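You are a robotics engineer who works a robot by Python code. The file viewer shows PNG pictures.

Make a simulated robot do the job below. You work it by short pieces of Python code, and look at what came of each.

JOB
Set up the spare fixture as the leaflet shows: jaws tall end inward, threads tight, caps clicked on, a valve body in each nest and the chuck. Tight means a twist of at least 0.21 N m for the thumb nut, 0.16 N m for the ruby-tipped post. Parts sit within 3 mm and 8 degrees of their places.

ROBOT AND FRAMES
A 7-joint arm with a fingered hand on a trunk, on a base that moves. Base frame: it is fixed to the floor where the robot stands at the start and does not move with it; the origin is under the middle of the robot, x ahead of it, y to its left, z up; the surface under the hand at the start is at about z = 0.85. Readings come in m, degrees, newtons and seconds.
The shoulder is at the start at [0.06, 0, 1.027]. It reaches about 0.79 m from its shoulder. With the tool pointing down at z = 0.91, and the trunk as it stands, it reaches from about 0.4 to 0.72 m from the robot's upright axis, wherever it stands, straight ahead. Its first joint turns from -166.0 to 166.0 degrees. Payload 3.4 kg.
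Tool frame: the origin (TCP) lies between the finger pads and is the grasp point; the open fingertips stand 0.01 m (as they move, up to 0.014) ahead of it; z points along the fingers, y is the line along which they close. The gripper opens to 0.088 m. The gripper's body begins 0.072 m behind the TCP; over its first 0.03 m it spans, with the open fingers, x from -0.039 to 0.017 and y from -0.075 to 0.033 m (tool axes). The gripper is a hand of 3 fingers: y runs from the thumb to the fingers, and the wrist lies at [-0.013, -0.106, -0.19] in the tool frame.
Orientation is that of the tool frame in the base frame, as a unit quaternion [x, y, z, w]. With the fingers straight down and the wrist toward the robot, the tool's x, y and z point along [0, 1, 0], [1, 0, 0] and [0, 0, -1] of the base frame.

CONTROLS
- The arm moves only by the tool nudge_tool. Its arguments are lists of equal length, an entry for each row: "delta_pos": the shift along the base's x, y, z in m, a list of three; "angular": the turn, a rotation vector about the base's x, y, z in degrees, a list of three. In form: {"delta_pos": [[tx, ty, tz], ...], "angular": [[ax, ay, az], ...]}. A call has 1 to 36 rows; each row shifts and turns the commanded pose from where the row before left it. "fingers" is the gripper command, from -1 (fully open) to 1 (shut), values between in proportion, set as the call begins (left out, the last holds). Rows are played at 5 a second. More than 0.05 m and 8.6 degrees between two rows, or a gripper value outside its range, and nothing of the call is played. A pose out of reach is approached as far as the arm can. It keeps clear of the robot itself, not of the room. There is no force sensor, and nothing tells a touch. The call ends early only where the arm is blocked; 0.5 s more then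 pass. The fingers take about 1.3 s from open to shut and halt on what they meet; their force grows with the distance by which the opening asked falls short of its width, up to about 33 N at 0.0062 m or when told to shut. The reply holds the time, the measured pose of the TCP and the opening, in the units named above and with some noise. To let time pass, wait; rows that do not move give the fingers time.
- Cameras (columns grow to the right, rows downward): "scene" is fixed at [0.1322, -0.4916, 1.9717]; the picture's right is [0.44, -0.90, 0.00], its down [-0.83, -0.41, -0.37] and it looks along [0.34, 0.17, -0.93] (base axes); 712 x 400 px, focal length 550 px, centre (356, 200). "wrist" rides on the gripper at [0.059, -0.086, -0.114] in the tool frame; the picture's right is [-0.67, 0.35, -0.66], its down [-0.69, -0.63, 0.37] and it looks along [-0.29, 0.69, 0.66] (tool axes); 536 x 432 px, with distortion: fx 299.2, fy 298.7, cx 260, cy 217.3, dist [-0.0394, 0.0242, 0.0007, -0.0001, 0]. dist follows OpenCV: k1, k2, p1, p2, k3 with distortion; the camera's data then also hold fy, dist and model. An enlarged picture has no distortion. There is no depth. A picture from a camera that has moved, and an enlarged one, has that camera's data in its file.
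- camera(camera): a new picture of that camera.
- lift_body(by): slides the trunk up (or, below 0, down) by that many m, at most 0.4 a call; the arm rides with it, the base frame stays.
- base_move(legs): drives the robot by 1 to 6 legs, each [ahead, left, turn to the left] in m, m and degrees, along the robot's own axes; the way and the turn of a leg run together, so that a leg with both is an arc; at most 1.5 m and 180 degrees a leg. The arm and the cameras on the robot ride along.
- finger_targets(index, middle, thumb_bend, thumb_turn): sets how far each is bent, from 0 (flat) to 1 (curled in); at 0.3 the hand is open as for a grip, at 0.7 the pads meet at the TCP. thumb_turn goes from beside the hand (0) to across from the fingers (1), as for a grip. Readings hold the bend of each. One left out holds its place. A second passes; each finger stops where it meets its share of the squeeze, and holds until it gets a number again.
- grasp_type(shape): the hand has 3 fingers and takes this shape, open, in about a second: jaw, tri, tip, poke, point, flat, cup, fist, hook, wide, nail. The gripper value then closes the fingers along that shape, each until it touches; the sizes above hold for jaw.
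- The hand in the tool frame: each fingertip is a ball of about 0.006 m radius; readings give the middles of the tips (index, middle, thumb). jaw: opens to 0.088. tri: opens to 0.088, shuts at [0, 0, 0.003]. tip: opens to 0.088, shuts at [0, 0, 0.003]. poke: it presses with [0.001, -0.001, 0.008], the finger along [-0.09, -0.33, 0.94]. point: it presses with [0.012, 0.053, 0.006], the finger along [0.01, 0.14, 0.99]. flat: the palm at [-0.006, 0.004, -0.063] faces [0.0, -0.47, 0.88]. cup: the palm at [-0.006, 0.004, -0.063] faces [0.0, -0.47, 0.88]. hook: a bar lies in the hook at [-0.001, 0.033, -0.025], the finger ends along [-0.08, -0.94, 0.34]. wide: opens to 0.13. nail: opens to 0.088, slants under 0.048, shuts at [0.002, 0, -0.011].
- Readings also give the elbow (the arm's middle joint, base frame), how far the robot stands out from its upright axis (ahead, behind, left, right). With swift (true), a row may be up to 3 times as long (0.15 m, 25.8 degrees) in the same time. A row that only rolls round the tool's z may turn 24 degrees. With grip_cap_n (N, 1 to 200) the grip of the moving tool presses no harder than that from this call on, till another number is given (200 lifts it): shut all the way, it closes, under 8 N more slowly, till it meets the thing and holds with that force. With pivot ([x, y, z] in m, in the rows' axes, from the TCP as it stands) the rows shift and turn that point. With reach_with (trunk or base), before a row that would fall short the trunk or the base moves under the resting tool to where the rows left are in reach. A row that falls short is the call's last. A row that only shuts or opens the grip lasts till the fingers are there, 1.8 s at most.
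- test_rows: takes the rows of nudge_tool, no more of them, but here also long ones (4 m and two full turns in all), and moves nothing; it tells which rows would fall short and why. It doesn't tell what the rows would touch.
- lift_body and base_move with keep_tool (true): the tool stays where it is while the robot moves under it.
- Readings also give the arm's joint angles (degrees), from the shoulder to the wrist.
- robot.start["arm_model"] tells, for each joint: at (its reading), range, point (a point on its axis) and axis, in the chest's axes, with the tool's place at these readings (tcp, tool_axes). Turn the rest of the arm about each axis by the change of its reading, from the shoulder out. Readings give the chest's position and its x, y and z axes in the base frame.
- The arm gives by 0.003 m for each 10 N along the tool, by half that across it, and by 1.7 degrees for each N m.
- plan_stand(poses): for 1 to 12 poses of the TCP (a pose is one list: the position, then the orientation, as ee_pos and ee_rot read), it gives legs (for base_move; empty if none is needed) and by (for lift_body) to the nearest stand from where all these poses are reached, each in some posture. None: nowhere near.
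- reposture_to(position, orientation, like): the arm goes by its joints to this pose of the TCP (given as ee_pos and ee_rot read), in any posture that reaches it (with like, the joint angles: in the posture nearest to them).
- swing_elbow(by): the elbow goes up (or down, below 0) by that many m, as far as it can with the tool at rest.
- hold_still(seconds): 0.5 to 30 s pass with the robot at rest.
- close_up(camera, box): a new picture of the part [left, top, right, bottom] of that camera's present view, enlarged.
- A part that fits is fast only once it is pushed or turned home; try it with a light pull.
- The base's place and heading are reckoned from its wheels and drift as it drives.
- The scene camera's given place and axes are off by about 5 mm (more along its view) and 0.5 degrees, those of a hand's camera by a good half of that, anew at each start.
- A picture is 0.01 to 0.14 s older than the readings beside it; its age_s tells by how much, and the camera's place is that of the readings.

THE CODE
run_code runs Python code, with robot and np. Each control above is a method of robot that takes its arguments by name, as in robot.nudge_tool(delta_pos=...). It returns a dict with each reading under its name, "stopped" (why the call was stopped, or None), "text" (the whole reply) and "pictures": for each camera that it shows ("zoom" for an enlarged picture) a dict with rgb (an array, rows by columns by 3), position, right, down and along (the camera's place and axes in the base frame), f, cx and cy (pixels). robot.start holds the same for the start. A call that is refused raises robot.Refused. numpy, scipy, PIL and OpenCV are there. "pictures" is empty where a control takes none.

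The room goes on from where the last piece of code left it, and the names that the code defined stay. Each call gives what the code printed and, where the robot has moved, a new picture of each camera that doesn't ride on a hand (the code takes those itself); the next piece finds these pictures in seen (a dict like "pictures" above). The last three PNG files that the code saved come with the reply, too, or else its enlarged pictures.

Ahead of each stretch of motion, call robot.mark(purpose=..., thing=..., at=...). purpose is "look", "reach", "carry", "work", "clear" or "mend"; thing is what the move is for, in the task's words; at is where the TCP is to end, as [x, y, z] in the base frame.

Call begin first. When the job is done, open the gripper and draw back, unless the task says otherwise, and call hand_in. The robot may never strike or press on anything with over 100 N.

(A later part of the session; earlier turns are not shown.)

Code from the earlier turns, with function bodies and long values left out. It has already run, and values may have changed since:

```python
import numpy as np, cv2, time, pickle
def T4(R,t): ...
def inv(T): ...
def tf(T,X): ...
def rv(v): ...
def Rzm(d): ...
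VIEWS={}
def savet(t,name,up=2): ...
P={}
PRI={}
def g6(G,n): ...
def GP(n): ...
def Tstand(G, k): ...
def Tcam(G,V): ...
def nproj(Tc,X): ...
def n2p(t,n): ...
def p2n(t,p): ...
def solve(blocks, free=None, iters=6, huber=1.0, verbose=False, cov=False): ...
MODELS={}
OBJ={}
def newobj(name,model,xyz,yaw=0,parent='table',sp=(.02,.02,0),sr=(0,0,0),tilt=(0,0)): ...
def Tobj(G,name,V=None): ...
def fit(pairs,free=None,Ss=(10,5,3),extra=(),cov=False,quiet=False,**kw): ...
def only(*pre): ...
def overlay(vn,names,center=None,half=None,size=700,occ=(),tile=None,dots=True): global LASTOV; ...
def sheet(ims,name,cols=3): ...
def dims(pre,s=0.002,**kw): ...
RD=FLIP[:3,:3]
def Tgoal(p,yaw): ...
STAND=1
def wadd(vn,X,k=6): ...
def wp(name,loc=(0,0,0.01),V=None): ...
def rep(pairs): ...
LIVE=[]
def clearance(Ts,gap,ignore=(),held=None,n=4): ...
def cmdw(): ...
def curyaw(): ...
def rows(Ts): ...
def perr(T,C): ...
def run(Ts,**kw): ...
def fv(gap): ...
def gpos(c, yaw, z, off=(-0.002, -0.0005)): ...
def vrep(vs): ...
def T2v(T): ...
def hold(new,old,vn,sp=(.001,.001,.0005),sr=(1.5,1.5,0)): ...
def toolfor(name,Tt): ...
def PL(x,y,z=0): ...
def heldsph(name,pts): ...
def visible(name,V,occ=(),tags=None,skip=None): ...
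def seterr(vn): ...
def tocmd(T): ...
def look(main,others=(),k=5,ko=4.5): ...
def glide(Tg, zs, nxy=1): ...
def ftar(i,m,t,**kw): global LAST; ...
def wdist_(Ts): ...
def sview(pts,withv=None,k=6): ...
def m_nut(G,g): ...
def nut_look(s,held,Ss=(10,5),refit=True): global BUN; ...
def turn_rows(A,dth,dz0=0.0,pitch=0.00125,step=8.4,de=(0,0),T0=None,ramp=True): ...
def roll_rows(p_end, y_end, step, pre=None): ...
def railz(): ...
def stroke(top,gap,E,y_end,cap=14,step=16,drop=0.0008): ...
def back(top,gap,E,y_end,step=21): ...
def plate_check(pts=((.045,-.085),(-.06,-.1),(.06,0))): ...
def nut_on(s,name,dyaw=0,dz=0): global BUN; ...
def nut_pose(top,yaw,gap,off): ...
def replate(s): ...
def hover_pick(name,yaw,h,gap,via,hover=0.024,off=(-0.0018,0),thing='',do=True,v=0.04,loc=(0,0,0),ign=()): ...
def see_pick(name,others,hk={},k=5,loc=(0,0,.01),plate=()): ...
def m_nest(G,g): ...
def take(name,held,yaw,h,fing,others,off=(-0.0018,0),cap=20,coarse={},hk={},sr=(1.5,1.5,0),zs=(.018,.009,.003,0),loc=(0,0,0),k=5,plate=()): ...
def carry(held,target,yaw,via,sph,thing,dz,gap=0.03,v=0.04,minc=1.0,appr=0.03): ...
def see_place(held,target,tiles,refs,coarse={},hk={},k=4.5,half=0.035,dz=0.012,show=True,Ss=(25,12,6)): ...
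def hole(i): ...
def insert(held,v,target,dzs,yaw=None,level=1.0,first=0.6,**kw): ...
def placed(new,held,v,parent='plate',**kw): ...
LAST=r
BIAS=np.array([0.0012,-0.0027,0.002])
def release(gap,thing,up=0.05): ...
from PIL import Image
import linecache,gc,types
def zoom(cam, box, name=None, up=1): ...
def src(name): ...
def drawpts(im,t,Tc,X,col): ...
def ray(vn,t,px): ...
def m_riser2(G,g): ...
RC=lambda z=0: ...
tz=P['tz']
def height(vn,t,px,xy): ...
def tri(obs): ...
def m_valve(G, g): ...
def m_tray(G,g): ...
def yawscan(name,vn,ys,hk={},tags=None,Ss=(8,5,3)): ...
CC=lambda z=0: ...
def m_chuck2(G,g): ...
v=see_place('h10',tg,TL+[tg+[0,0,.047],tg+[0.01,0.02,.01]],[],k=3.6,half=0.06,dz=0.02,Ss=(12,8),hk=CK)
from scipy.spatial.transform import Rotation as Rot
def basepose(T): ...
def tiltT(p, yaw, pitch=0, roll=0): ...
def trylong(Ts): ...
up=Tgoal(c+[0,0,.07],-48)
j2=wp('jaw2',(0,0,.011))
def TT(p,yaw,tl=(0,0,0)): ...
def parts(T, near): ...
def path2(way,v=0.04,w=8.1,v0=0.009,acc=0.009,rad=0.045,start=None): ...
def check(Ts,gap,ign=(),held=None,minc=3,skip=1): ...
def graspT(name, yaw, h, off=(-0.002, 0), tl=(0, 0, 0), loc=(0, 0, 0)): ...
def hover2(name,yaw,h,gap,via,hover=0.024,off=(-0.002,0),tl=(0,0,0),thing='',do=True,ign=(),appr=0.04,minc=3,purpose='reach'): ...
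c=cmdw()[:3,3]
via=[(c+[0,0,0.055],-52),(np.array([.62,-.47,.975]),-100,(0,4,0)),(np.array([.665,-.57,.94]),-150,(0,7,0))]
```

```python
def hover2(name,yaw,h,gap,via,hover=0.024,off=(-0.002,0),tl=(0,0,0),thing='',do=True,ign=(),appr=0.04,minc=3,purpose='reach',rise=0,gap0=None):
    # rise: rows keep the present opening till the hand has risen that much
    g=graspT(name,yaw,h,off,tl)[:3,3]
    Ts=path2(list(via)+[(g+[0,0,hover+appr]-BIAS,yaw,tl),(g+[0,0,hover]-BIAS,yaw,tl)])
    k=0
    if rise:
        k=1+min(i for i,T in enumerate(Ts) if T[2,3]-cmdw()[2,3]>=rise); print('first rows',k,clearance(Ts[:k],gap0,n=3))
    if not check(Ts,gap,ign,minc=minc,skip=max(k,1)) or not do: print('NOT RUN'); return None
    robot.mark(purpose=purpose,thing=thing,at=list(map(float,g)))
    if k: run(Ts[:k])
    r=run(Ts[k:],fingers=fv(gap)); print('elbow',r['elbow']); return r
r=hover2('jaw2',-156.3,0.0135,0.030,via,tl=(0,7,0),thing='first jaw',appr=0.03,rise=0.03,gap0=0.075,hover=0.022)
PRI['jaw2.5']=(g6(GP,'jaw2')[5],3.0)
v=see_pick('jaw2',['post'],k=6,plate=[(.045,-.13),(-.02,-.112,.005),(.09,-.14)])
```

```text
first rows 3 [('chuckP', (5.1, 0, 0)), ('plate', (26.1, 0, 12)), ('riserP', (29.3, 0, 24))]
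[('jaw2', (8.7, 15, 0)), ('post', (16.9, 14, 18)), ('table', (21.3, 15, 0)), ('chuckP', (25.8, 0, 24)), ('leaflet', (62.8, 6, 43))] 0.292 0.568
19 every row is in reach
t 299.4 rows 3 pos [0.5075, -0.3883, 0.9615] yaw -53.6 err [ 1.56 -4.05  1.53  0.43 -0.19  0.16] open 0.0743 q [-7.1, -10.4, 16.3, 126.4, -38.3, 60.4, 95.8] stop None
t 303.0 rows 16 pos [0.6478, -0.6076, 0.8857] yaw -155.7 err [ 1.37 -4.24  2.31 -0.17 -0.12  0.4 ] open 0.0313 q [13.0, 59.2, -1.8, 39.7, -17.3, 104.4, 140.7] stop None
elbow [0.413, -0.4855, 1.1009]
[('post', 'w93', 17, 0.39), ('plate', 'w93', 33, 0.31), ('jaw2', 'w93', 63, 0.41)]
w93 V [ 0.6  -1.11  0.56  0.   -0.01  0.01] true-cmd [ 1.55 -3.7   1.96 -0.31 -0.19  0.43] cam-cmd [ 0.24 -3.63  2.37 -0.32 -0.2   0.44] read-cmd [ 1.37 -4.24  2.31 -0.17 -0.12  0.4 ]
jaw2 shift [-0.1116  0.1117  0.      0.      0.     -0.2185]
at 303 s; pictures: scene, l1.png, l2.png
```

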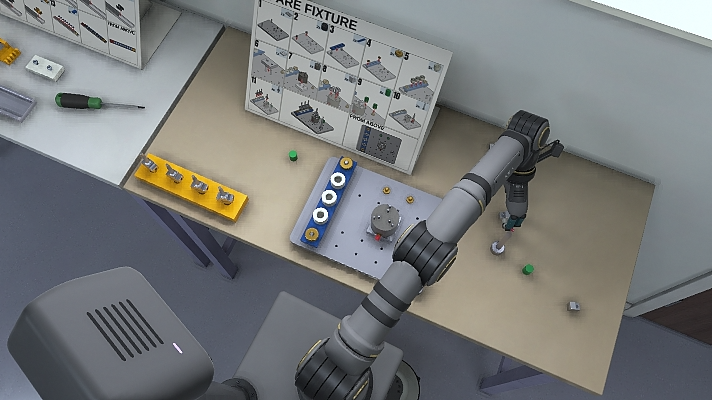

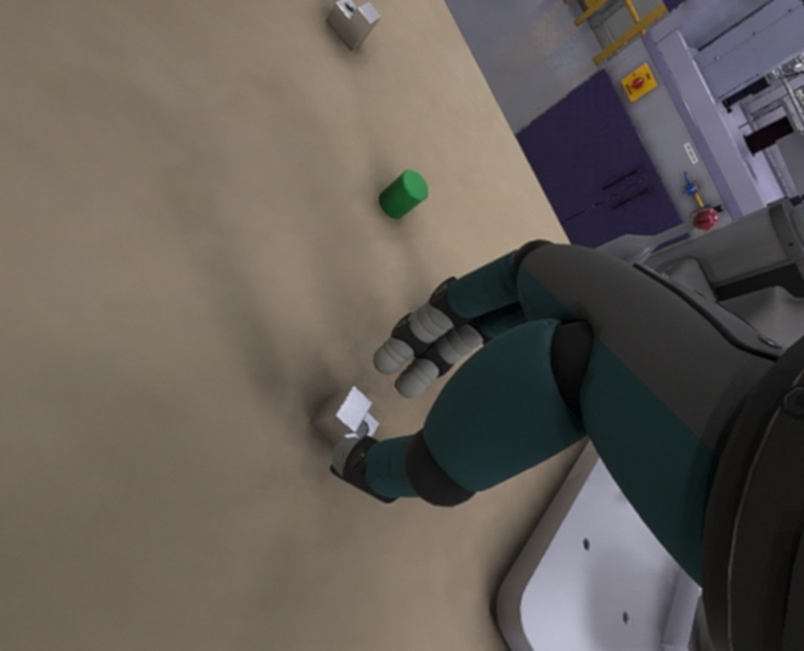

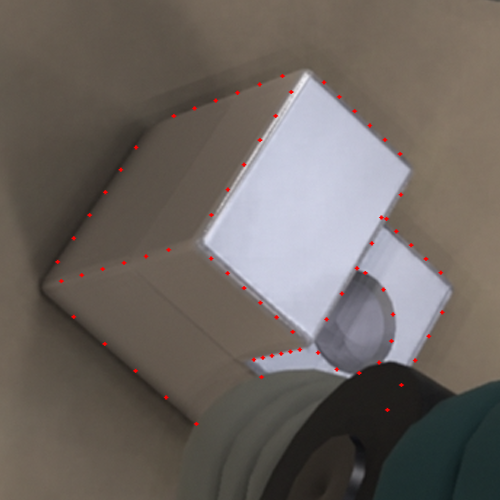

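```python
def cedge(g,a,b,n1,n2,ch,n=6,tag='',m=0.14):
    a,b,n1,n2=[np.array(x,float) for x in (a,b,n1,n2)]; u=np.linspace(m,1-m,n)[:,None]; d=g.cam-(a+b)/2
    f1,f2,fc=d@n1>0,d@n2>0,d@(n1+n2)>0; t=np.tile((b-a)/np.linalg.norm(b-a),(n,1)); E=a+(b-a)*u
    g.add(E-n2*ch,t,np.full(n,f1 or fc),tag+('fine' if f1 and fc else 'sil')); g.add(E-n1*ch,t,np.full(n,f2 or fc),tag+('fine' if f2 and fc else 'sil'))
def m_jaw2(G,g):   # tall end toward local -x
    D=lambda k:G('j2.'+k); a,b,h1,h2,xs,ch=D('a'),D('b'),D('h1'),D('h2'),D('xs'),D('ch'); X,Y,Z=np.eye(3)
    for s in (1,-1):
        cedge(g,(-a,s*b,0),(a,s*b,0),s*Y,-Z,ch,8,'bot'); cedge(g,(s*a,-b,0),(s*a,b,0),s*X,-Z,ch,6,'bot')
        cedge(g,(-a,s*b,0),(-a,s*b,h2),-X,s*Y,ch,8); cedge(g,(a,s*b,0),(a,s*b,h1),X,s*Y,ch,6)
        cedge(g,(xs,s*b,h1),(xs,s*b,h2),X,s*Y,ch,4); cedge(g,(-a,s*b,h2),(xs,s*b,h2),Z,s*Y,ch,6); cedge(g,(xs,s*b,h1),(a,s*b,h1),Z,s*Y,ch,6)
    cedge(g,(-a,-b,h2),(-a,b,h2),Z,-X,ch,8); cedge(g,(xs,-b,h2),(xs,b,h2),Z,X,ch,8); cedge(g,(a,-b,h1),(a,b,h1),Z,X,ch,8)
    g.circ(D('hx'),0,h1,D('hr'),n=20,tag='hole'); e=ch*1.05
    g.solids+=[('b',-a+e,a-e,-b+e,b-e,e,h1-e),('b',-a+e,xs-e,-b+e,b-e,e,h2-e)]
MODELS['jaw2']=m_jaw2; dims('j2',0.0006,a=10.5,b=7.5,h1=13,h2=21,xs=0,hx=5,hr=3.5); dims('j2',0.00015,ch=0.4)
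for n in ('jaw1','jaw2','jaw3'): OBJ[n]['model']='jaw2'; PRI[n+'.5']=(P[n+'.5'],3.0)
src('_visible')
for n in ('cap2','jaw3'): wadd(v,wp(n),6)
JC=dict(skip=['fine','hole']); JF=dict(thr=1.5)
prs=[('cap2',v,{}),('jaw3',v,JC),('jaw2',v,JC),('plate',v,dict(skip=['foot'],occ=['riserP','chuckP']))]
fit(prs,only('V'+v),Ss=(10,5,3,2)); vrep([v])
prs=[('cap2',v,{}),('plate',v,dict(skip=['foot'],occ=['riserP','chuckP'])),('jaw3',v,JC),('jaw2',v,JF),('jaw1','w79',JF),('jaw2','s0',JC),('jaw1','s0',JC),('jaw3','s0',JC)]
fit([(a,b,JC if a[:3]=='jaw' else c) for a,b,c in prs],only('jaw1','jaw2','jaw3','j2'),Ss=(5,4),quiet=True)
fit(prs,only('jaw1','jaw2','jaw3','j2','V'+v),Ss=(3,2,2)); print({k:round(P[k]*1000,2) for k in P if k[:3]=='j2.'}); vrep([v]); seterr(v); print([(n,g6(GP,n)[[0,1,5]]) for n in ('jaw1','jaw2','jaw3','post')])
sheet([overlay(v,['jaw2'],size=600),overlay('w79',['jaw1'],size=600),overlay(v,['jaw3'],size=600)],'l1.png')
```

```text
None
('cap2', 'w93') n 33 / 50 med|r| 0.98 px inl 0.52
('jaw3', 'w93') n 37 / 47 med|r| 0.30 px inl 0.89
('jaw2', 'w93') n 42 / 49 med|r| 0.55 px inl 0.83
('plate', 'w93') n 34 / 34 med|r| 0.20 px inl 0.94
w93 V [ 0.47 -1.14  0.35  0.03  0.07 -0.03] true-cmd [ 1.49 -3.58  2.17 -0.38 -0.25  0.45] cam-cmd [ 0.24 -3.63  2.37 -0.32 -0.2   0.44] read-cmd [ 1.37 -4.24  2.31 -0.17 -0.12  0.4 ]
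('cap2', 'w93') n 35 / 50 med|r| 0.63 px inl 0.77
('plate', 'w93') n 33 / 34 med|r| 0.36 px inl 0.94
('jaw3', 'w93') n 38 / 49 med|r| 0.54 px inl 0.82
('jaw2', 'w93') n 126 / 139 med|r| 0.39 px inl 0.87
('jaw1', 'w79') n 172 / 176 med|r| 0.36 px inl 0.80
('jaw2', 's0') n 50 / 52 med|r| 0.24 px inl 0.96
('jaw1', 's0') n 45 / 52 med|r| 0.22 px inl 0.93
('jaw3', 's0') n 56 / 59 med|r| 0.44 px inl 0.80
{'j2.a': np.float64(10.59), 'j2.b': np.float64(7.37), 'j2.h1': np.float64(12.61), 'j2.h2': np.float64(20.21), 'j2.xs': np.float64(-0.15), 'j2.hx': np.float64(4.99), 'j2.hr': np.float64(3.48), 'j2.ch': np.float64(0.15)}
w93 V [ 0.77 -1.14  0.22  0.04  0.06  0.03] true-cmd [ 1.6  -3.86  2.3  -0.36 -0.26  0.4 ] cam-cmd [ 0.24 -3.63  2.37 -0.32 -0.2   0.44] read-cmd [ 1.37 -4.24  2.31 -0.17 -0.12  0.4 ]
[('jaw1', array([  0.7951,  -0.5242, 108.6042])), ('jaw2', array([  0.6489,  -0.6033, 113.8865])), ('jaw3', array([  0.5259,  -0.7996, -65.5981])), ('post', array([ 0.5737, -0.6162,  0.    ]))]
at 303 s; pictures: l1.png
```

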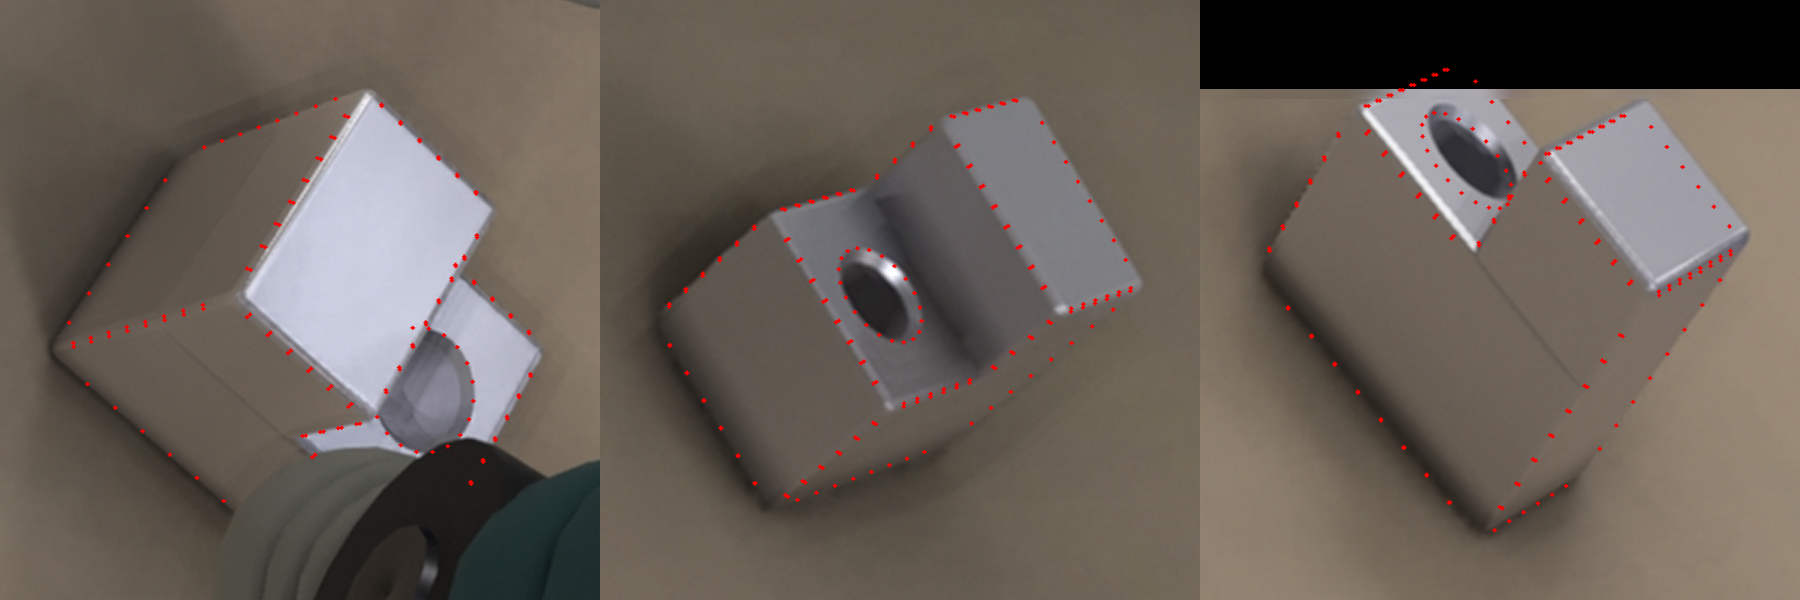

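```python
dims('j2',0.0003,a=10.6,b=7.5,h1=13,h2=21,xs=0,hx=5,hr=3.5); dims('j2',0.00002,ch=0.45)
fit([('jaw2',v,JC),('jaw1','w79',JC)],only('jaw1','jaw2'),Ss=(6,4),quiet=True)
fit([('jaw2',v,dict(thr=1.5,skip=['bot'])),('jaw1','w79',dict(thr=1.5,skip=['bot']))],only('jaw1','jaw2','j2'),Ss=(3,2,2)); print({k:round(P[k]*1000,2) for k in P if k[:3]=='j2.'})
sheet([overlay(v,['jaw2'],size=600),overlay('w79',['jaw1'],size=600)],'l2.png')
def take2(name,held,yaw,h,fing,others,off=(-0.002,0),tl=(0,0,0),cap=20,coarse={},hk={},sr=(1.5,1.5,3),zs=(.016,.008,.003,0),k=6,plate=(),zc=None,ys=None):
    Tg=tocmd(graspT(name,yaw,h,off,tl)); print('descent',perr(Tg,cmdw()))
    r=run(glide(Tg,list(zs),2),grip_cap_n=cap)
    r=ftar(*fing)
    v=look(wp(name,(0,0,h*0.8 if zc is None else zc)),[wp(o) for o in others]+[PL(*q) for q in plate],k=k)
    prs=[(o,v,dict(occ=[name],skip=['fine'])) for o in others]+([('plate',v,dict(skip=['foot'],occ=[name]+[o for o in LIVE if OBJ[o]['parent']!='table']))] if plate else [])
    fit(prs,only('V'+v),Ss=(15,8,4,2),quiet=True); rep(prs); vrep([v])
    o=g6(GP,name); newobj(name+'c',OBJ[name]['model'],o[:3],o[5],parent=OBJ[name]['parent'],sp=(.005,.005,0),sr=(0,0,sr[2]))
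    fit([(name+'c',v,coarse)],only(name+'c'),Ss=(25,12,6),quiet=True)
    if ys: yawscan(name+'c',v,ys,coarse,Ss=(10,6,3))
    fit([(name+'c',v,hk)],only(name+'c'),Ss=(4,3,2)); print('moved by grip',(g6(GP,name+'c')-o)*[1e3,1e3,1e3,1,1,1])
    hold(held,name+'c',v,sp=(.003,.003,.0008),sr=sr); LIVE.remove(name)
    sheet([overlay(v,[name+'c'],size=600)],'l1.png'); return v
v=take2('jaw2','h11',g6(GP,'jaw2')[5]+90-360,0.0133,(0.665,0.665,0.69),['cap2'],tl=(0,7,0),cap=14,coarse=JC,hk=JF,plate=[(.045,-.13),(.09,-.14)],ys=(-6,0,6))
```

```text
('jaw2', 'w93') n 114 / 128 med|r| 0.51 px inl 0.75
('jaw1', 'w79') n 148 / 156 med|r| 0.36 px inl 0.87
{'j2.a': np.float64(10.59), 'j2.b': np.float64(7.38), 'j2.h1': np.float64(13.04), 'j2.h2': np.float64(20.96), 'j2.xs': np.float64(0.11), 'j2.hx': np.float64(5.07), 'j2.hr': np.float64(3.46), 'j2.ch': np.float64(0.46)}
descent [ -0.31     1.008  -22.4996   0.3602   0.2562  -0.2007]
t 304.1 rows 4 pos [0.6479, -0.607, 0.8625] yaw -156.0 err [ 1.77 -4.66  1.61 -0.32 -0.07  0.27] open 0.0313 q [13.1, 60.8, -1.8, 41.1, -16.6, 102.0, 141.9] stop None
t 305.4 open 0.0131 tips [[0.0067, 0.016, 0.0043], [-0.0102, 0.0099, 0.0036], [-0.0001, -0.0106, 0.003]] bend [0.6, 0.66, 0.68, 1.0] centre [1.81 3.08] 13.81
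[('cap2', 'w94', 49, 0.41), ('plate', 'w94', 31, 0.33)]
w94 V [ 0.53  0.82 -0.07  0.04  0.02 -0.09] true-cmd [ 2.27 -3.61  1.66 -0.25 -0.23  0.29] cam-cmd [ 2.82 -2.79  1.69 -0.23 -0.18  0.2 ] read-cmd [ 1.67 -4.56  2.01 -0.32 -0.07  0.27]
-6 98.76 15 39
0 98.92 16 39
6 98.99 16 39
('jaw2c', 'w94') n 63 / 112 med|r| 0.80 px inl 0.70
moved by grip [  0.0433   0.7938   0.       0.       0.     -14.9901]
h11 [   1.9      -2.7301  -12.5293    0.1236   -7.0185 -104.7577]
at 305 s; pictures: scene, l2.png, l1.png
```

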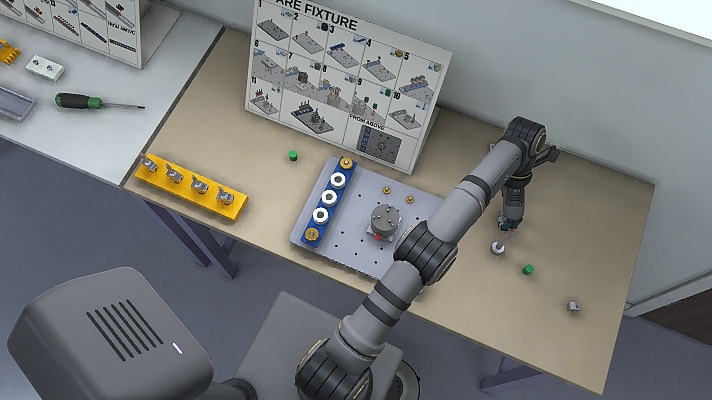

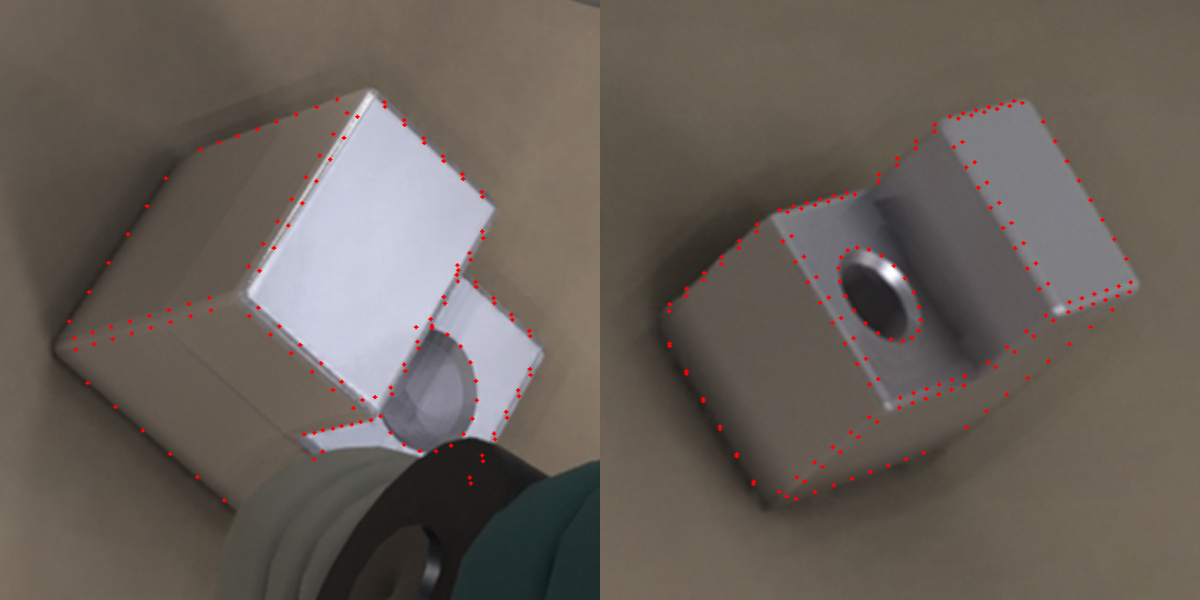

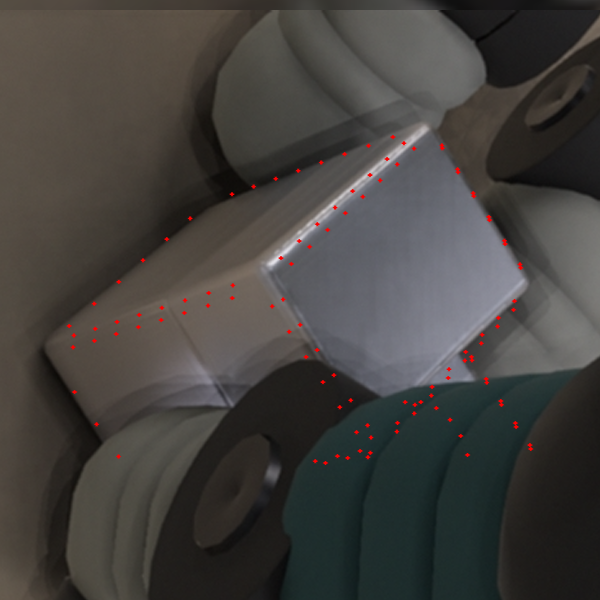

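```python
src('handsolids'); src('geo')
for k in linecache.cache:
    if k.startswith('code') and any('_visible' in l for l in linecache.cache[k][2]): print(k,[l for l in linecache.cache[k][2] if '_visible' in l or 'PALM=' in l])
im=overlay(v,['h11'],size=900,center=wp('jaw2c',(0,0,.01)),half=0.028,dots=False); tj=dict(LASTOV); Image.fromarray(im).save('l1.png')
sv=sview([wp('jaw2c')],withv=v); savet(VIEWS[sv]['tiles'][0],'l2.png',1.6)
```

```text
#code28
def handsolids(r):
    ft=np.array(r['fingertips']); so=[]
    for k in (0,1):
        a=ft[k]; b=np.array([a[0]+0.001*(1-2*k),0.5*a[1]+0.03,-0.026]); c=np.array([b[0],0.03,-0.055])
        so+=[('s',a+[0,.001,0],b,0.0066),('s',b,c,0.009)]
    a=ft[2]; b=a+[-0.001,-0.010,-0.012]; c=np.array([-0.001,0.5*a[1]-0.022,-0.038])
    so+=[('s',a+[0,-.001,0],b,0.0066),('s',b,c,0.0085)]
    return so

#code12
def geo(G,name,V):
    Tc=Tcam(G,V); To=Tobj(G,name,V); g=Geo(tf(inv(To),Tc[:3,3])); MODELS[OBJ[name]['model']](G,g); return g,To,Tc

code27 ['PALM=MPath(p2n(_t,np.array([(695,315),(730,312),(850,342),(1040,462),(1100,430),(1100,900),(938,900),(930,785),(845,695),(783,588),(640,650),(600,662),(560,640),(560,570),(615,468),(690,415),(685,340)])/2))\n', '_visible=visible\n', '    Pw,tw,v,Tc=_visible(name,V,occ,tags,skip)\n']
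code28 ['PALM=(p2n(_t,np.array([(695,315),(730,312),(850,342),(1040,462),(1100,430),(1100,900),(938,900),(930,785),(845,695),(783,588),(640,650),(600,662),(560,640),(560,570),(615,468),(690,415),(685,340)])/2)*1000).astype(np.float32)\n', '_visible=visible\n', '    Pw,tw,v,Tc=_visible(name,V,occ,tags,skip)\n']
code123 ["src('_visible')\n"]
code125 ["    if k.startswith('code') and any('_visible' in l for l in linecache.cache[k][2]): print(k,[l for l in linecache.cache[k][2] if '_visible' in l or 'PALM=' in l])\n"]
at 305 s; pictures: l1.png, l2.png
```

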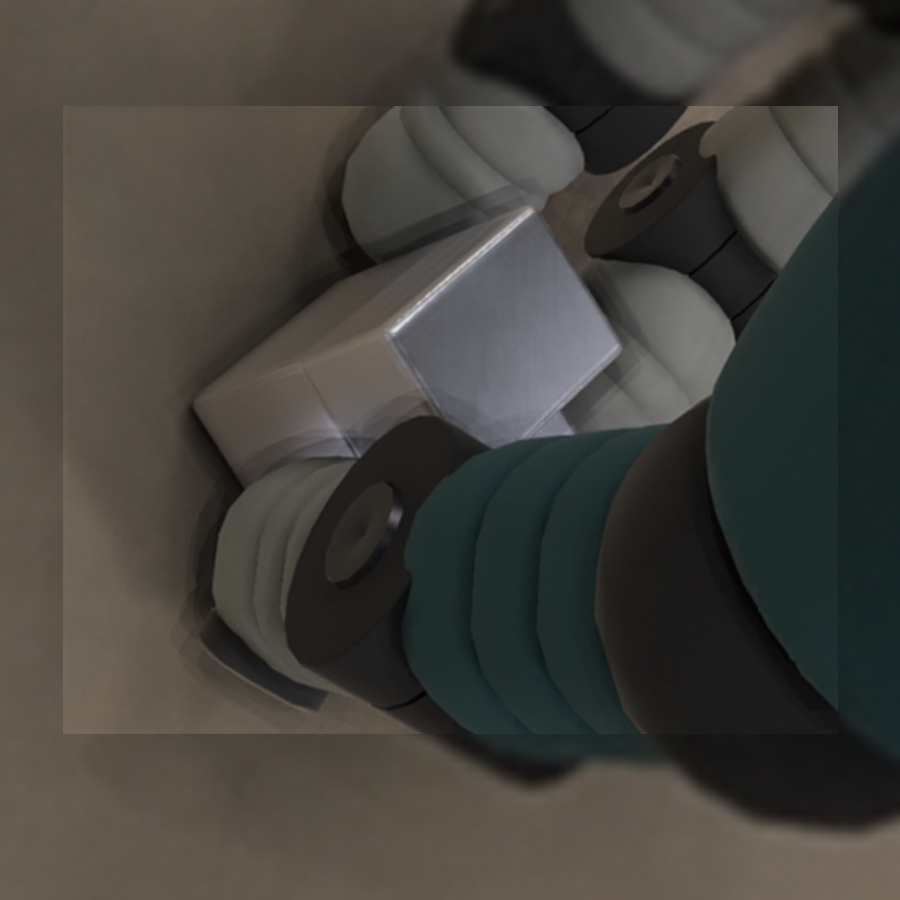

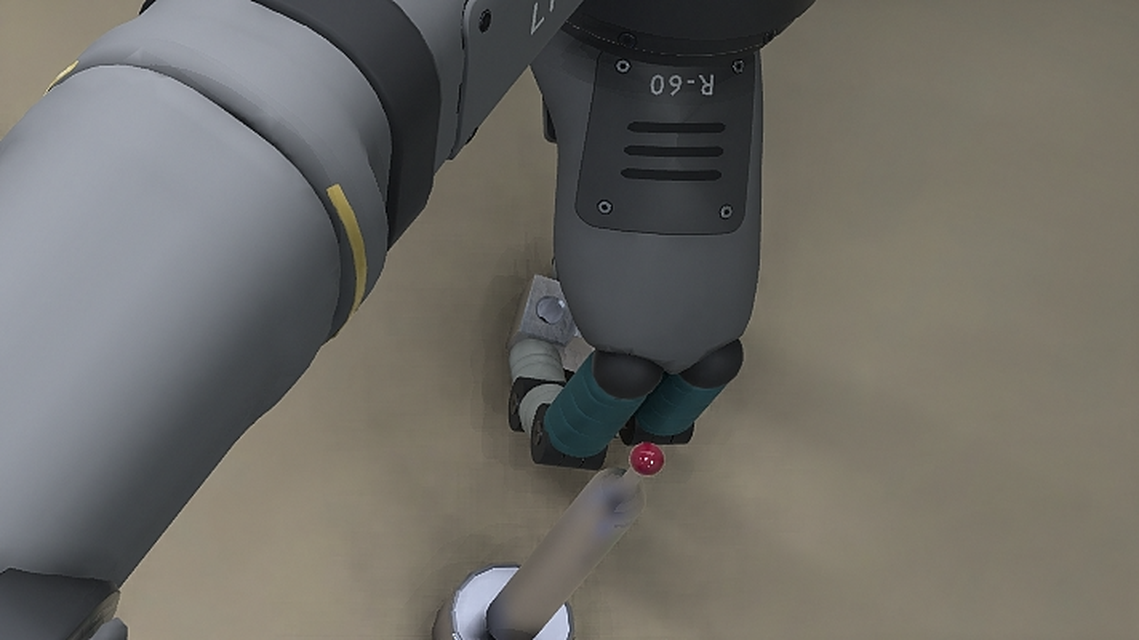

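```python
_vis2=visible
def visible(name,V,occ=(),tags=None,skip=None):
    Pw,tw,v,Tc=_vis2(name,V,occ,tags,skip)
    if V['kind']=='wrist':
        if 'mask' not in V: V['mask']=MASK[0]
        if V['mask'] is not None: v=v&np.array([cv2.pointPolygonTest(V['mask'],(float(a),float(b)),True)<-1.5 for a,b in nproj(Tc,Pw)*1000])
    return Pw,tw,v,Tc
MASK=[None]
for n in VIEWS: VIEWS[n].setdefault('mask',None)
def setmask(vn,t,px): MASK[0]=(p2n(t,np.array(px,float))*1000).astype(np.float32); VIEWS[vn]['mask']=MASK[0]
THUMB_J=[(215,600),(213,530),(245,482),(300,457),(355,455),(400,418),(440,415),(490,445),(560,432),(670,422),(712,392),(735,330),(830,200),(900,140),(900,900),(450,760),(320,712),(200,645)]
setmask(v,tj,THUMB_J)
a,b,h1,h2=[P['j2.'+k] for k in ('a','b','h1','h2')]
def ptfit(name,vn,t,pairs,sig=1.5):
    def blk(G):
        To=Tobj(G,name,VIEWS[vn]); return ((nproj(Tcam(G,VIEWS[vn]),tf(To,np.array([p for p,_ in pairs],float)))-p2n(t,np.array([q for _,q in pairs],float)))*t['f']/sig).ravel()
    blk.w=1.0; return blk
src('solve')
To=Tobj(GP,'h11',VIEWS[v]); print([(p,np.round(n2p(tj,nproj(Tcam(GP,VIEWS[v]),tf(To,p))))) for p in [(-a,b,h2),(-a,-b,h2),(0,b,h2),(-a,-b,0),(-a,b,0)]])
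for i in (3,4): PRI['h11.%d'%i]=(P['h11.%d'%i],6.0)
PRI['h11.5']=(P['h11.5'],6.0); PRI['h11.2']=(P['h11.2'],0.0012)
fit([('h11',v,JC)],only('h11'),Ss=(15,10,6,4),quiet=True); fit([('h11',v,JF)],only('h11'),Ss=(3,2,2)); print(g6(GP,'h11')*[1e3,1e3,1e3,1,1,1]); print(T2v(Tobj(GP,'h11',VIEWS[v])))
sheet([overlay(v,['h11'],size=800),overlay(sv,['h11'],size=800)],'l1.png')
```

```text
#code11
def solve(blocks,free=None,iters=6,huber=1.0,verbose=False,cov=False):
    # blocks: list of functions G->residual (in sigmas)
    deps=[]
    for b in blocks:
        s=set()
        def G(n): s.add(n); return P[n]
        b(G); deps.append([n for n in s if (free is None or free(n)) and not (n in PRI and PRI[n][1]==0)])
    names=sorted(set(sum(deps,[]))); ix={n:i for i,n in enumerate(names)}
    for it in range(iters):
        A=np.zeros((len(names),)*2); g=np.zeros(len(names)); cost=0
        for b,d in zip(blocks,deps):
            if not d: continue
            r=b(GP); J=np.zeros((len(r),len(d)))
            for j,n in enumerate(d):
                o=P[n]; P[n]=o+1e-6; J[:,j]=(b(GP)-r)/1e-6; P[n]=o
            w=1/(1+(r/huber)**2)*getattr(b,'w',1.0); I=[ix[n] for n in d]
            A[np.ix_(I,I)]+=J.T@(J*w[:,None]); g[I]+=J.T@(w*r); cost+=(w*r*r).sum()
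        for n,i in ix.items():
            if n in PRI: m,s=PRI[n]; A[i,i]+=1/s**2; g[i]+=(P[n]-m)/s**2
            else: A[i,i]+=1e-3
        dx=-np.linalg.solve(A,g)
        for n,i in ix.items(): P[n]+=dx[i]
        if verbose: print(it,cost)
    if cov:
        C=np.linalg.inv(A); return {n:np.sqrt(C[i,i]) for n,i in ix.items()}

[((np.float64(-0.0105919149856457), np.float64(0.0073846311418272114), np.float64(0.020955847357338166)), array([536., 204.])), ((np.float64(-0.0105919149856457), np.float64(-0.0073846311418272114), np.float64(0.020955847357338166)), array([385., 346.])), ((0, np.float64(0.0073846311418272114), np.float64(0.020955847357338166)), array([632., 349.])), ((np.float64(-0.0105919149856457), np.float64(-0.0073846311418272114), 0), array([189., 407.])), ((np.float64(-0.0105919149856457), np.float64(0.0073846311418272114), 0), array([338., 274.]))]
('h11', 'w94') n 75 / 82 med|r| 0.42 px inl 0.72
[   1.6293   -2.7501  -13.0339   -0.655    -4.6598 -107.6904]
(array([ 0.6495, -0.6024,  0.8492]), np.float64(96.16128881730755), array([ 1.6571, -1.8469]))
at 305 s; pictures: l1.png
```

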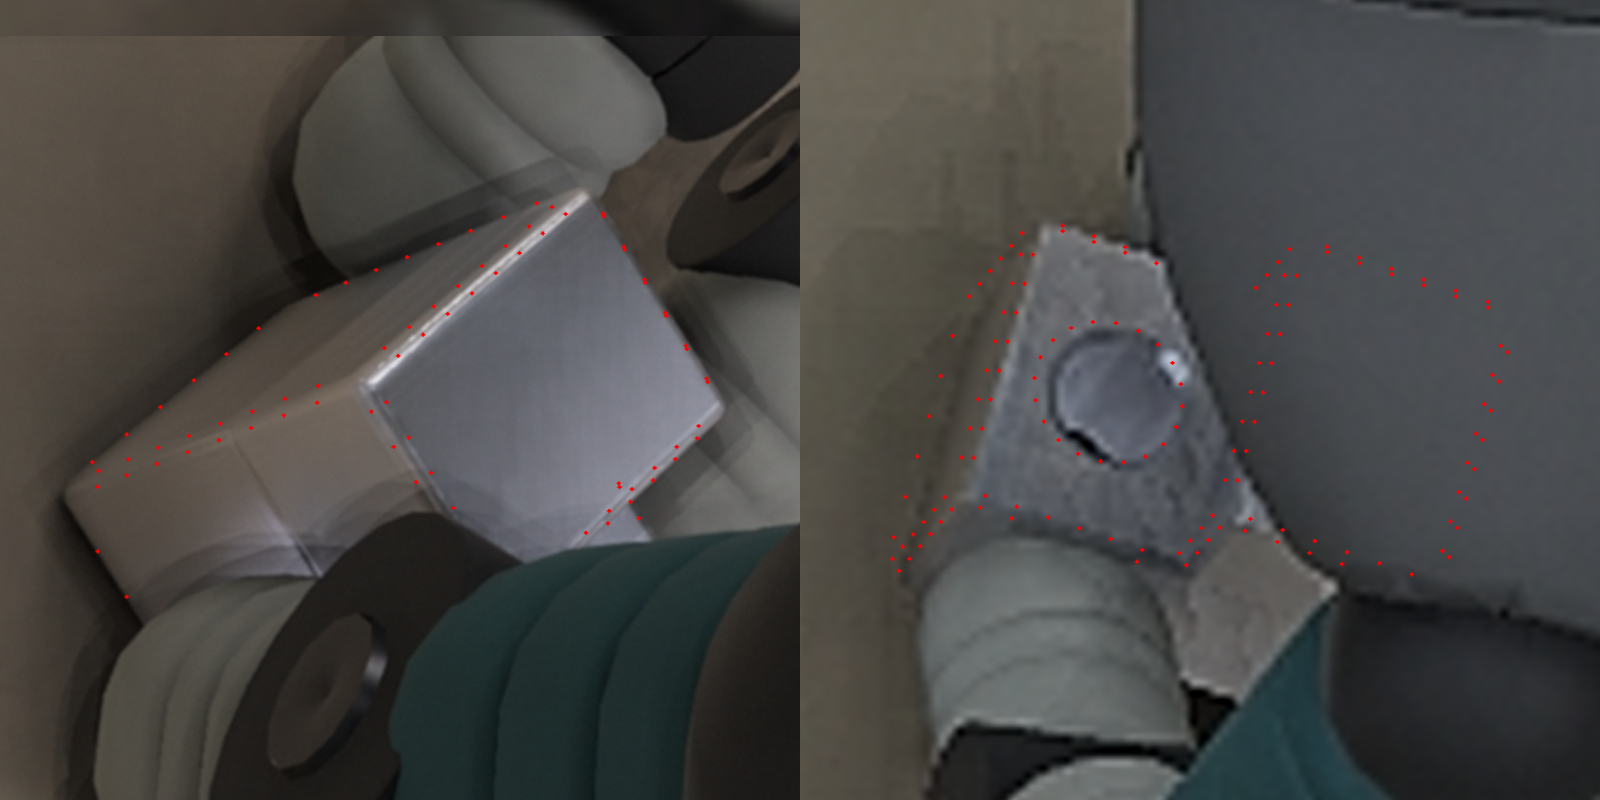

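```python
def carry2(held,target,oyaw,near,via,sph,thing,dz,gap=0.015,minc=1.0,appr=0.025,do=True,ign=(),purpose='carry',v=0.04):
    Tt=toolfor(held,T4(Rzm(oyaw),target)); g,y,tl=parts(Tt,near); print('tool',g,y,tl); g=g-BIAS
    Ts=path2(list(via)+[(g+[0,0,appr],y,tl),(g,y,tl)],v=v,v0=0.008)
    if not check(Ts,gap,ign,held=heldsph(held,sph),minc=minc) or not do: print('NOT RUN'); return None
    robot.mark(purpose=purpose,thing=thing,at=list(map(float,g+BIAS-[0,0,dz])))
    r=run(Ts); print(r['fingertips'],'elbow',r['elbow']); return r
RJ=(P['c2.r1']+P['c2.r2'])/2
def JT(a,z=0): return wp('chuckP',(RJ*np.cos(np.radians(a)),RJ*np.sin(np.radians(a)),P['c2.h']+z))
def JY(a): return T2v(Tobj(GP,'chuckP'))[1]+a
JS=[(x,y,0.004,0.004) for x in (-.007,0,.007) for y in (-.004,.004)]
c,y0,t0=parts(cmdw(),curyaw())
r=carry2('h11',JT(-120,0.0145),JY(-120),-9,[(c+[0.004,0.004,0.05],y0+2,t0),(np.array([.65,-.52,.965]),-110,t0),(np.array([.54,-.42,.975]),-30,(0,5,0))],JS,'first jaw',0.0145,appr=0.02)
```

```text
tool [ 0.4994 -0.3935  0.9512] -9.423519549589088 [0.655  4.6598 0.    ]
[('chuckP', (3.6, 21, 52)), ('table', (22.2, 0, 48)), ('post', (23.1, 0, 18)), ('plate', (41.9, 21, 50)), ('riserP', (55.3, 21, 47))] 0.273 0.561
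23 every row is in reach
t 310.6 rows 23 pos [0.4968, -0.3954, 0.9512] yaw -9.0 err [ 1.61 -3.07  1.75  0.49  0.03  0.2 ] open 0.0106 q [-6.0, -22.0, 1.5, 137.4, -13.0, 34.0, 25.9] stop None
[[0.0067, 0.016, 0.0043], [-0.0069, 0.015, 0.0052], [-0.0028, -0.0074, 0.002]] elbow [0.1126, -0.4381, 1.2503]
at 311 s; pictures: scene
```

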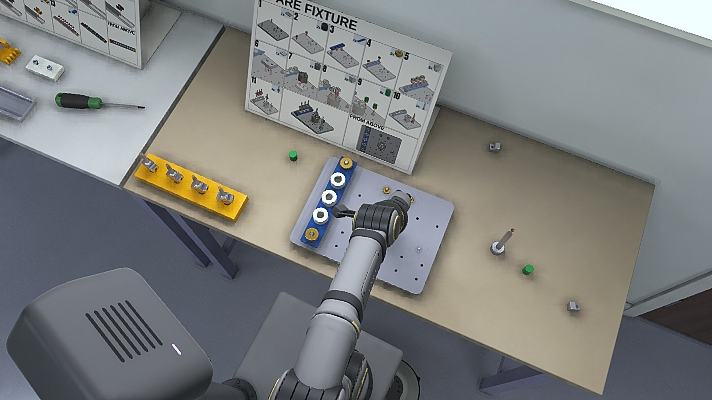

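```python
tg=JT(-120,0.0145)
v=look(tg+[0,0,.01],[JT(0),JT(120),PL(.045,.03),PL(.078,0,.01),PL(.045,-.04),PL(.078,-.055,.01)],k=6,ko=5); wadd(v,tg,3)
print(LAST['fingertips'],LAST['bend'])
im=overlay(v,['h11'],size=900,center=tg+[0,0,.008],half=0.032,dots=False); tj=dict(LASTOV); Image.fromarray(im).save('l1.png'); savet(VIEWS[v]['tiles'][0],'l2.png',1.5)
```

```text
[[0.0067, 0.016, 0.0043], [-0.0069, 0.015, 0.0052], [-0.0028, -0.0074, 0.002]] [0.59, 0.6, 0.7, 1.0]
at 311 s; pictures: l1.png, l2.png
```

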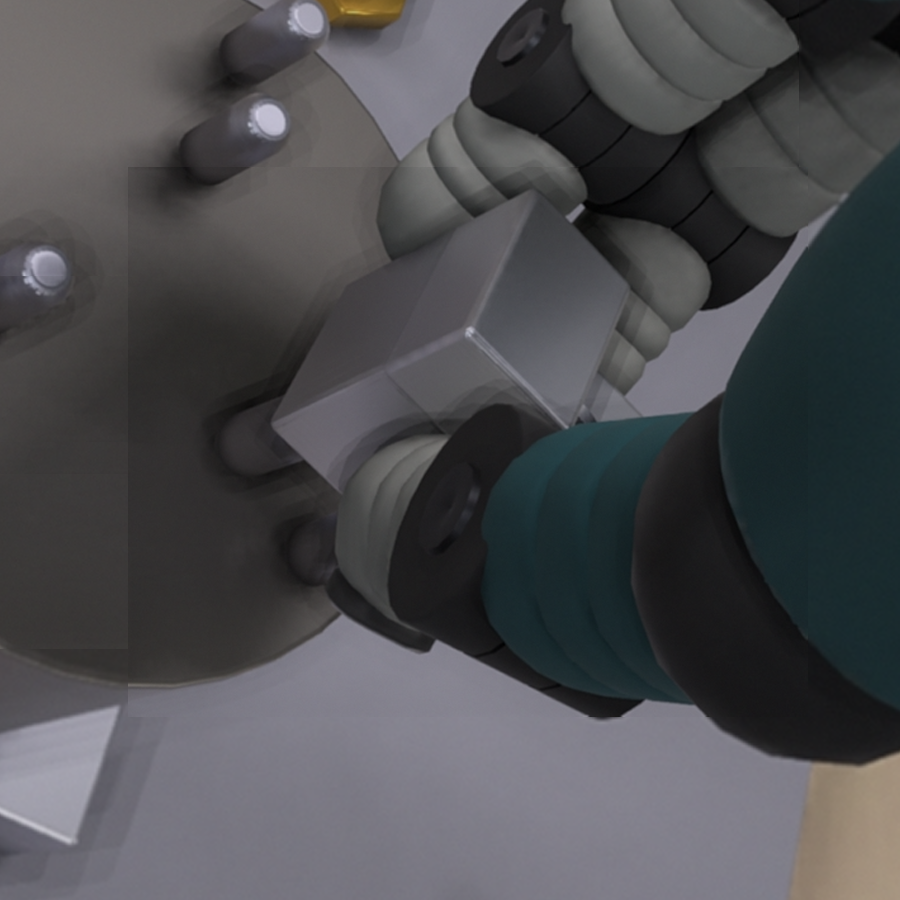

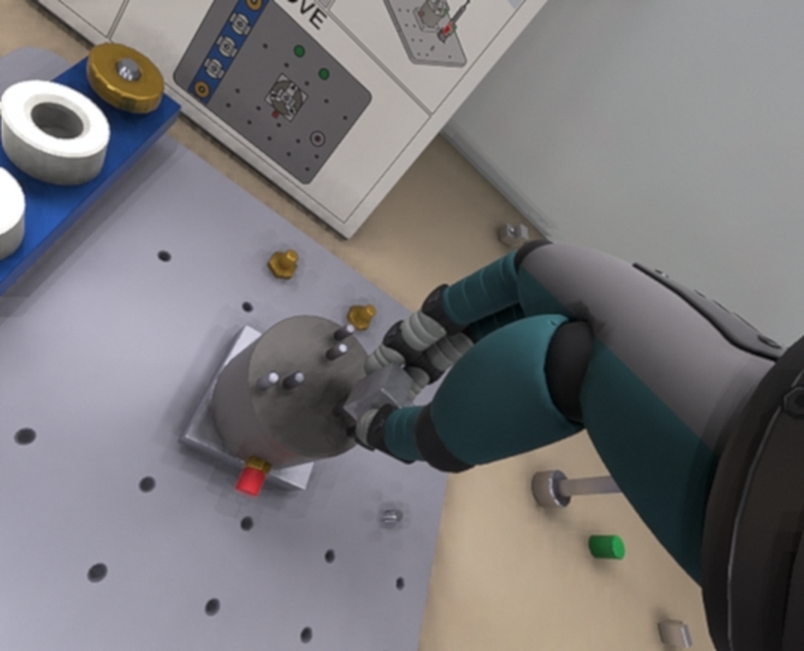

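```python
setmask(v,tj,[(338,560),(338,492),(375,448),(445,432),(490,404),(530,408),(562,427),(690,412),(722,392),(740,320),(820,220),(900,140),(900,900),(560,720),(420,655),(327,590)])
def refview(v,held,refs,Ss=(15,8,4,2)):
    onp=[o for o in LIVE if OBJ[o]['parent']!='table']
    prs=[('plate',v,dict(skip=['foot'],occ=[held]+onp))]+[(o,v,dict(occ=[held,'plate']+onp,thr=1.5)) for o in refs]
    fit(prs[:1],only('V'+v),Ss=Ss[:2],quiet=True); fit(prs,only('V'+v),Ss=(5,3,2),quiet=True); rep(prs); vrep([v]); seterr(v); return prs
e=0.0002
for i in (3,4,5): PRI['h11.%d'%i]=(P['h11.%d'%i],15.0)
for i in (0,1,2): PRI['h11.%d'%i]=(P['h11.%d'%i],0.004)
cor=[((-a+e,b-e,h2-e),(531,190)),((-a+e,-b+e,h2-e),(471,332)),((0,b-e,h2-e),(630,288)),((0,-b+e,h2-e),(572,425)),((-a+e,-b+e,e),(272,425)),((-a+e,b-e,e),(343,290)),((-a+e,-b+e,h1),(385,370)),((-a+e,b-e,h1),(452,230))]
blk=ptfit('h11',v,tj,cor,sig=2.5); print(solve([blk],only('h11'),iters=25,huber=100,cov=True)); print(np.round(blk(GP)*2.5,1)); print(g6(GP,'h11')*[1e3,1e3,1e3,1,1,1])
prs=refview(v,'h11',['chuckP'])
fit(prs,only('V'+v,'chuckP'),Ss=(3,2)); print(g6(GP,'chuckP')); seterr(v)
print(fit([('h11',v,JF)],only('h11'),Ss=(3,2,2),cov=True)); print(g6(GP,'h11')*[1e3,1e3,1e3,1,1,1]); p,y,t=T2v(Tobj(GP,'h11',VIEWS[v])); print((p-JT(-120,0.01))*1000,y-JY(-120),t)
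sheet([overlay(v,['h11','chuckP'],size=1000,center=tg+[0,0,.003],half=0.032,occ=['h11'])],'l1.png')
```

```text
{'h11.0': np.float64(0.0006586882775780055), 'h11.1': np.float64(0.00036743968030719415), 'h11.2': np.float64(0.0007799319210208761), 'h11.3': np.float64(0.4943482301776106), 'h11.4': np.float64(0.47185033456296893), 'h11.5': np.float64(0.5143874143969032)}
[-0.6 -1.2 -3.2 -2.6 -3.9 -1.7 -0.5  6.2 -0.6  2.3 -1.   0.4  5.4 -2.1  4.4 -1.3]
[  4.9984  -3.6865 -14.5367   0.691    5.2811 -90.6376]
[('plate', 'w96', 193, 0.51), ('chuckP', 'w96', 203, 0.4)]
w96 V [-0.13 -0.62 -0.38  0.01 -0.05  0.02] true-cmd [ 1.45 -3.73  1.22  0.45  0.12  0.27] cam-cmd [ 2.06 -3.68  0.79  0.5   0.1   0.28] read-cmd [ 1.61 -3.07  1.75  0.49  0.03  0.2 ]
('plate', 'w96') n 195 / 203 med|r| 0.43 px inl 0.93
('chuckP', 'w96') n 205 / 225 med|r| 0.35 px inl 0.82
[ 0.     -0.0252  0.0323  0.      0.     -0.2046]
('h11', 'w96') n 65 / 79 med|r| 0.60 px inl 0.74
{'h11.0': np.float64(0.00022209456498536147), 'h11.1': np.float64(0.0001310894311792814), 'h11.2': np.float64(0.00026473001815200786), 'h11.3': np.float64(0.14222673970386937), 'h11.4': np.float64(0.17171511306306925), 'h11.5': np.float64(0.17923582305393493)}
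[  4.7852  -3.5501 -14.3631   0.9443   5.4091 -90.6672]
[ 3.1823 -2.2318  1.9632] 17.216275891508516 [3.7083 9.7837]
at 311 s; pictures: l1.png
```

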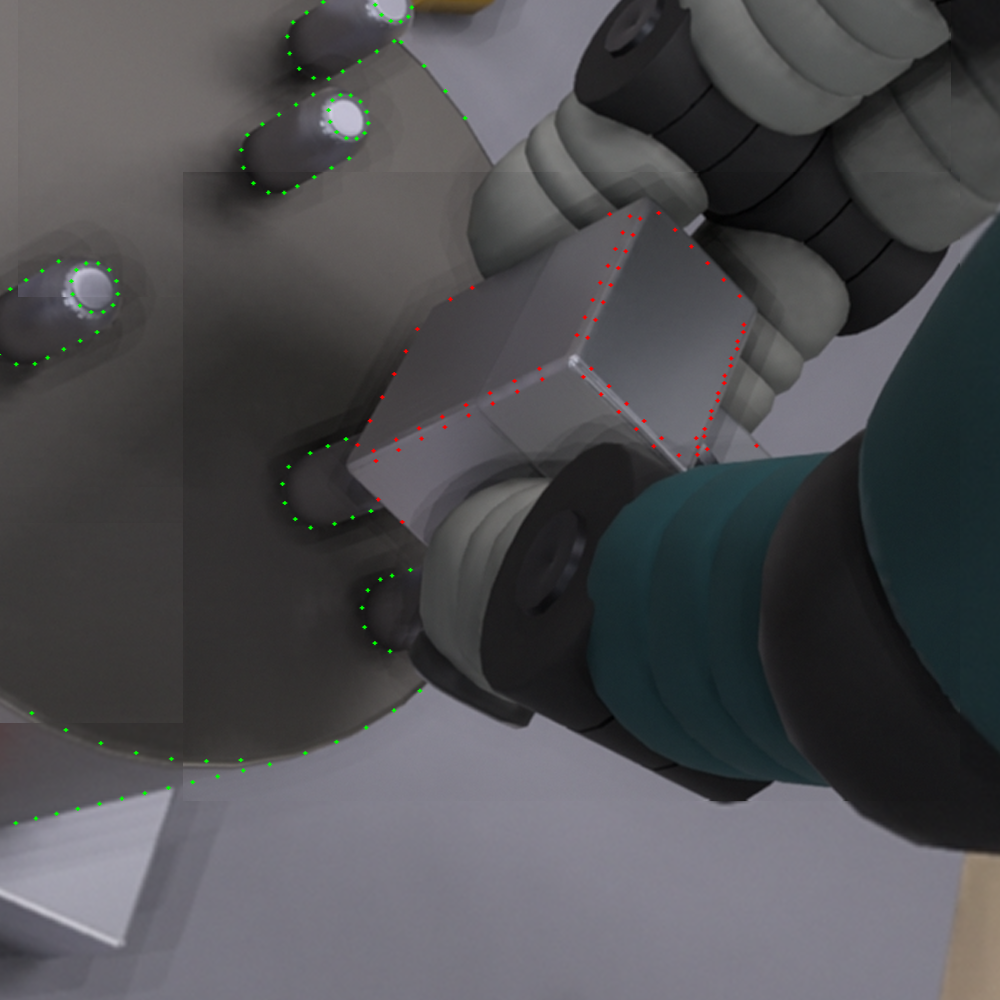

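```python
def enh(im,lo=2,hi=99.5):
    g=im.astype(float); a_,b_=np.percentile(g,lo),np.percentile(g,hi); return np.clip((g-a_)/(b_-a_)*255,0,255).astype(np.uint8)
To=Tobj(GP,'h11',VIEWS[v])
im1=overlay(v,['h11'],size=1100,center=tf(To,(-.006,0,.013)),half=0.0135,dots=False); tA=dict(LASTOV)
im2=overlay('w93',['jaw2'],size=1100,center=wp('jaw2',(-.003,0,.012)),half=0.016,dots=False); tB=dict(LASTOV)
Image.fromarray(enh(im1)).save('l1.png'); Image.fromarray(enh(im2)).save('l2.png')
im3=overlay('w79',['jaw1'],size=1100,center=wp('jaw1',(0,0,.011)),half=0.017,dots=False); tC=dict(LASTOV); Image.fromarray(enh(im3)).save('l3.png')
```

```text
at 311 s; pictures: l1.png, l2.png, l3.png
```

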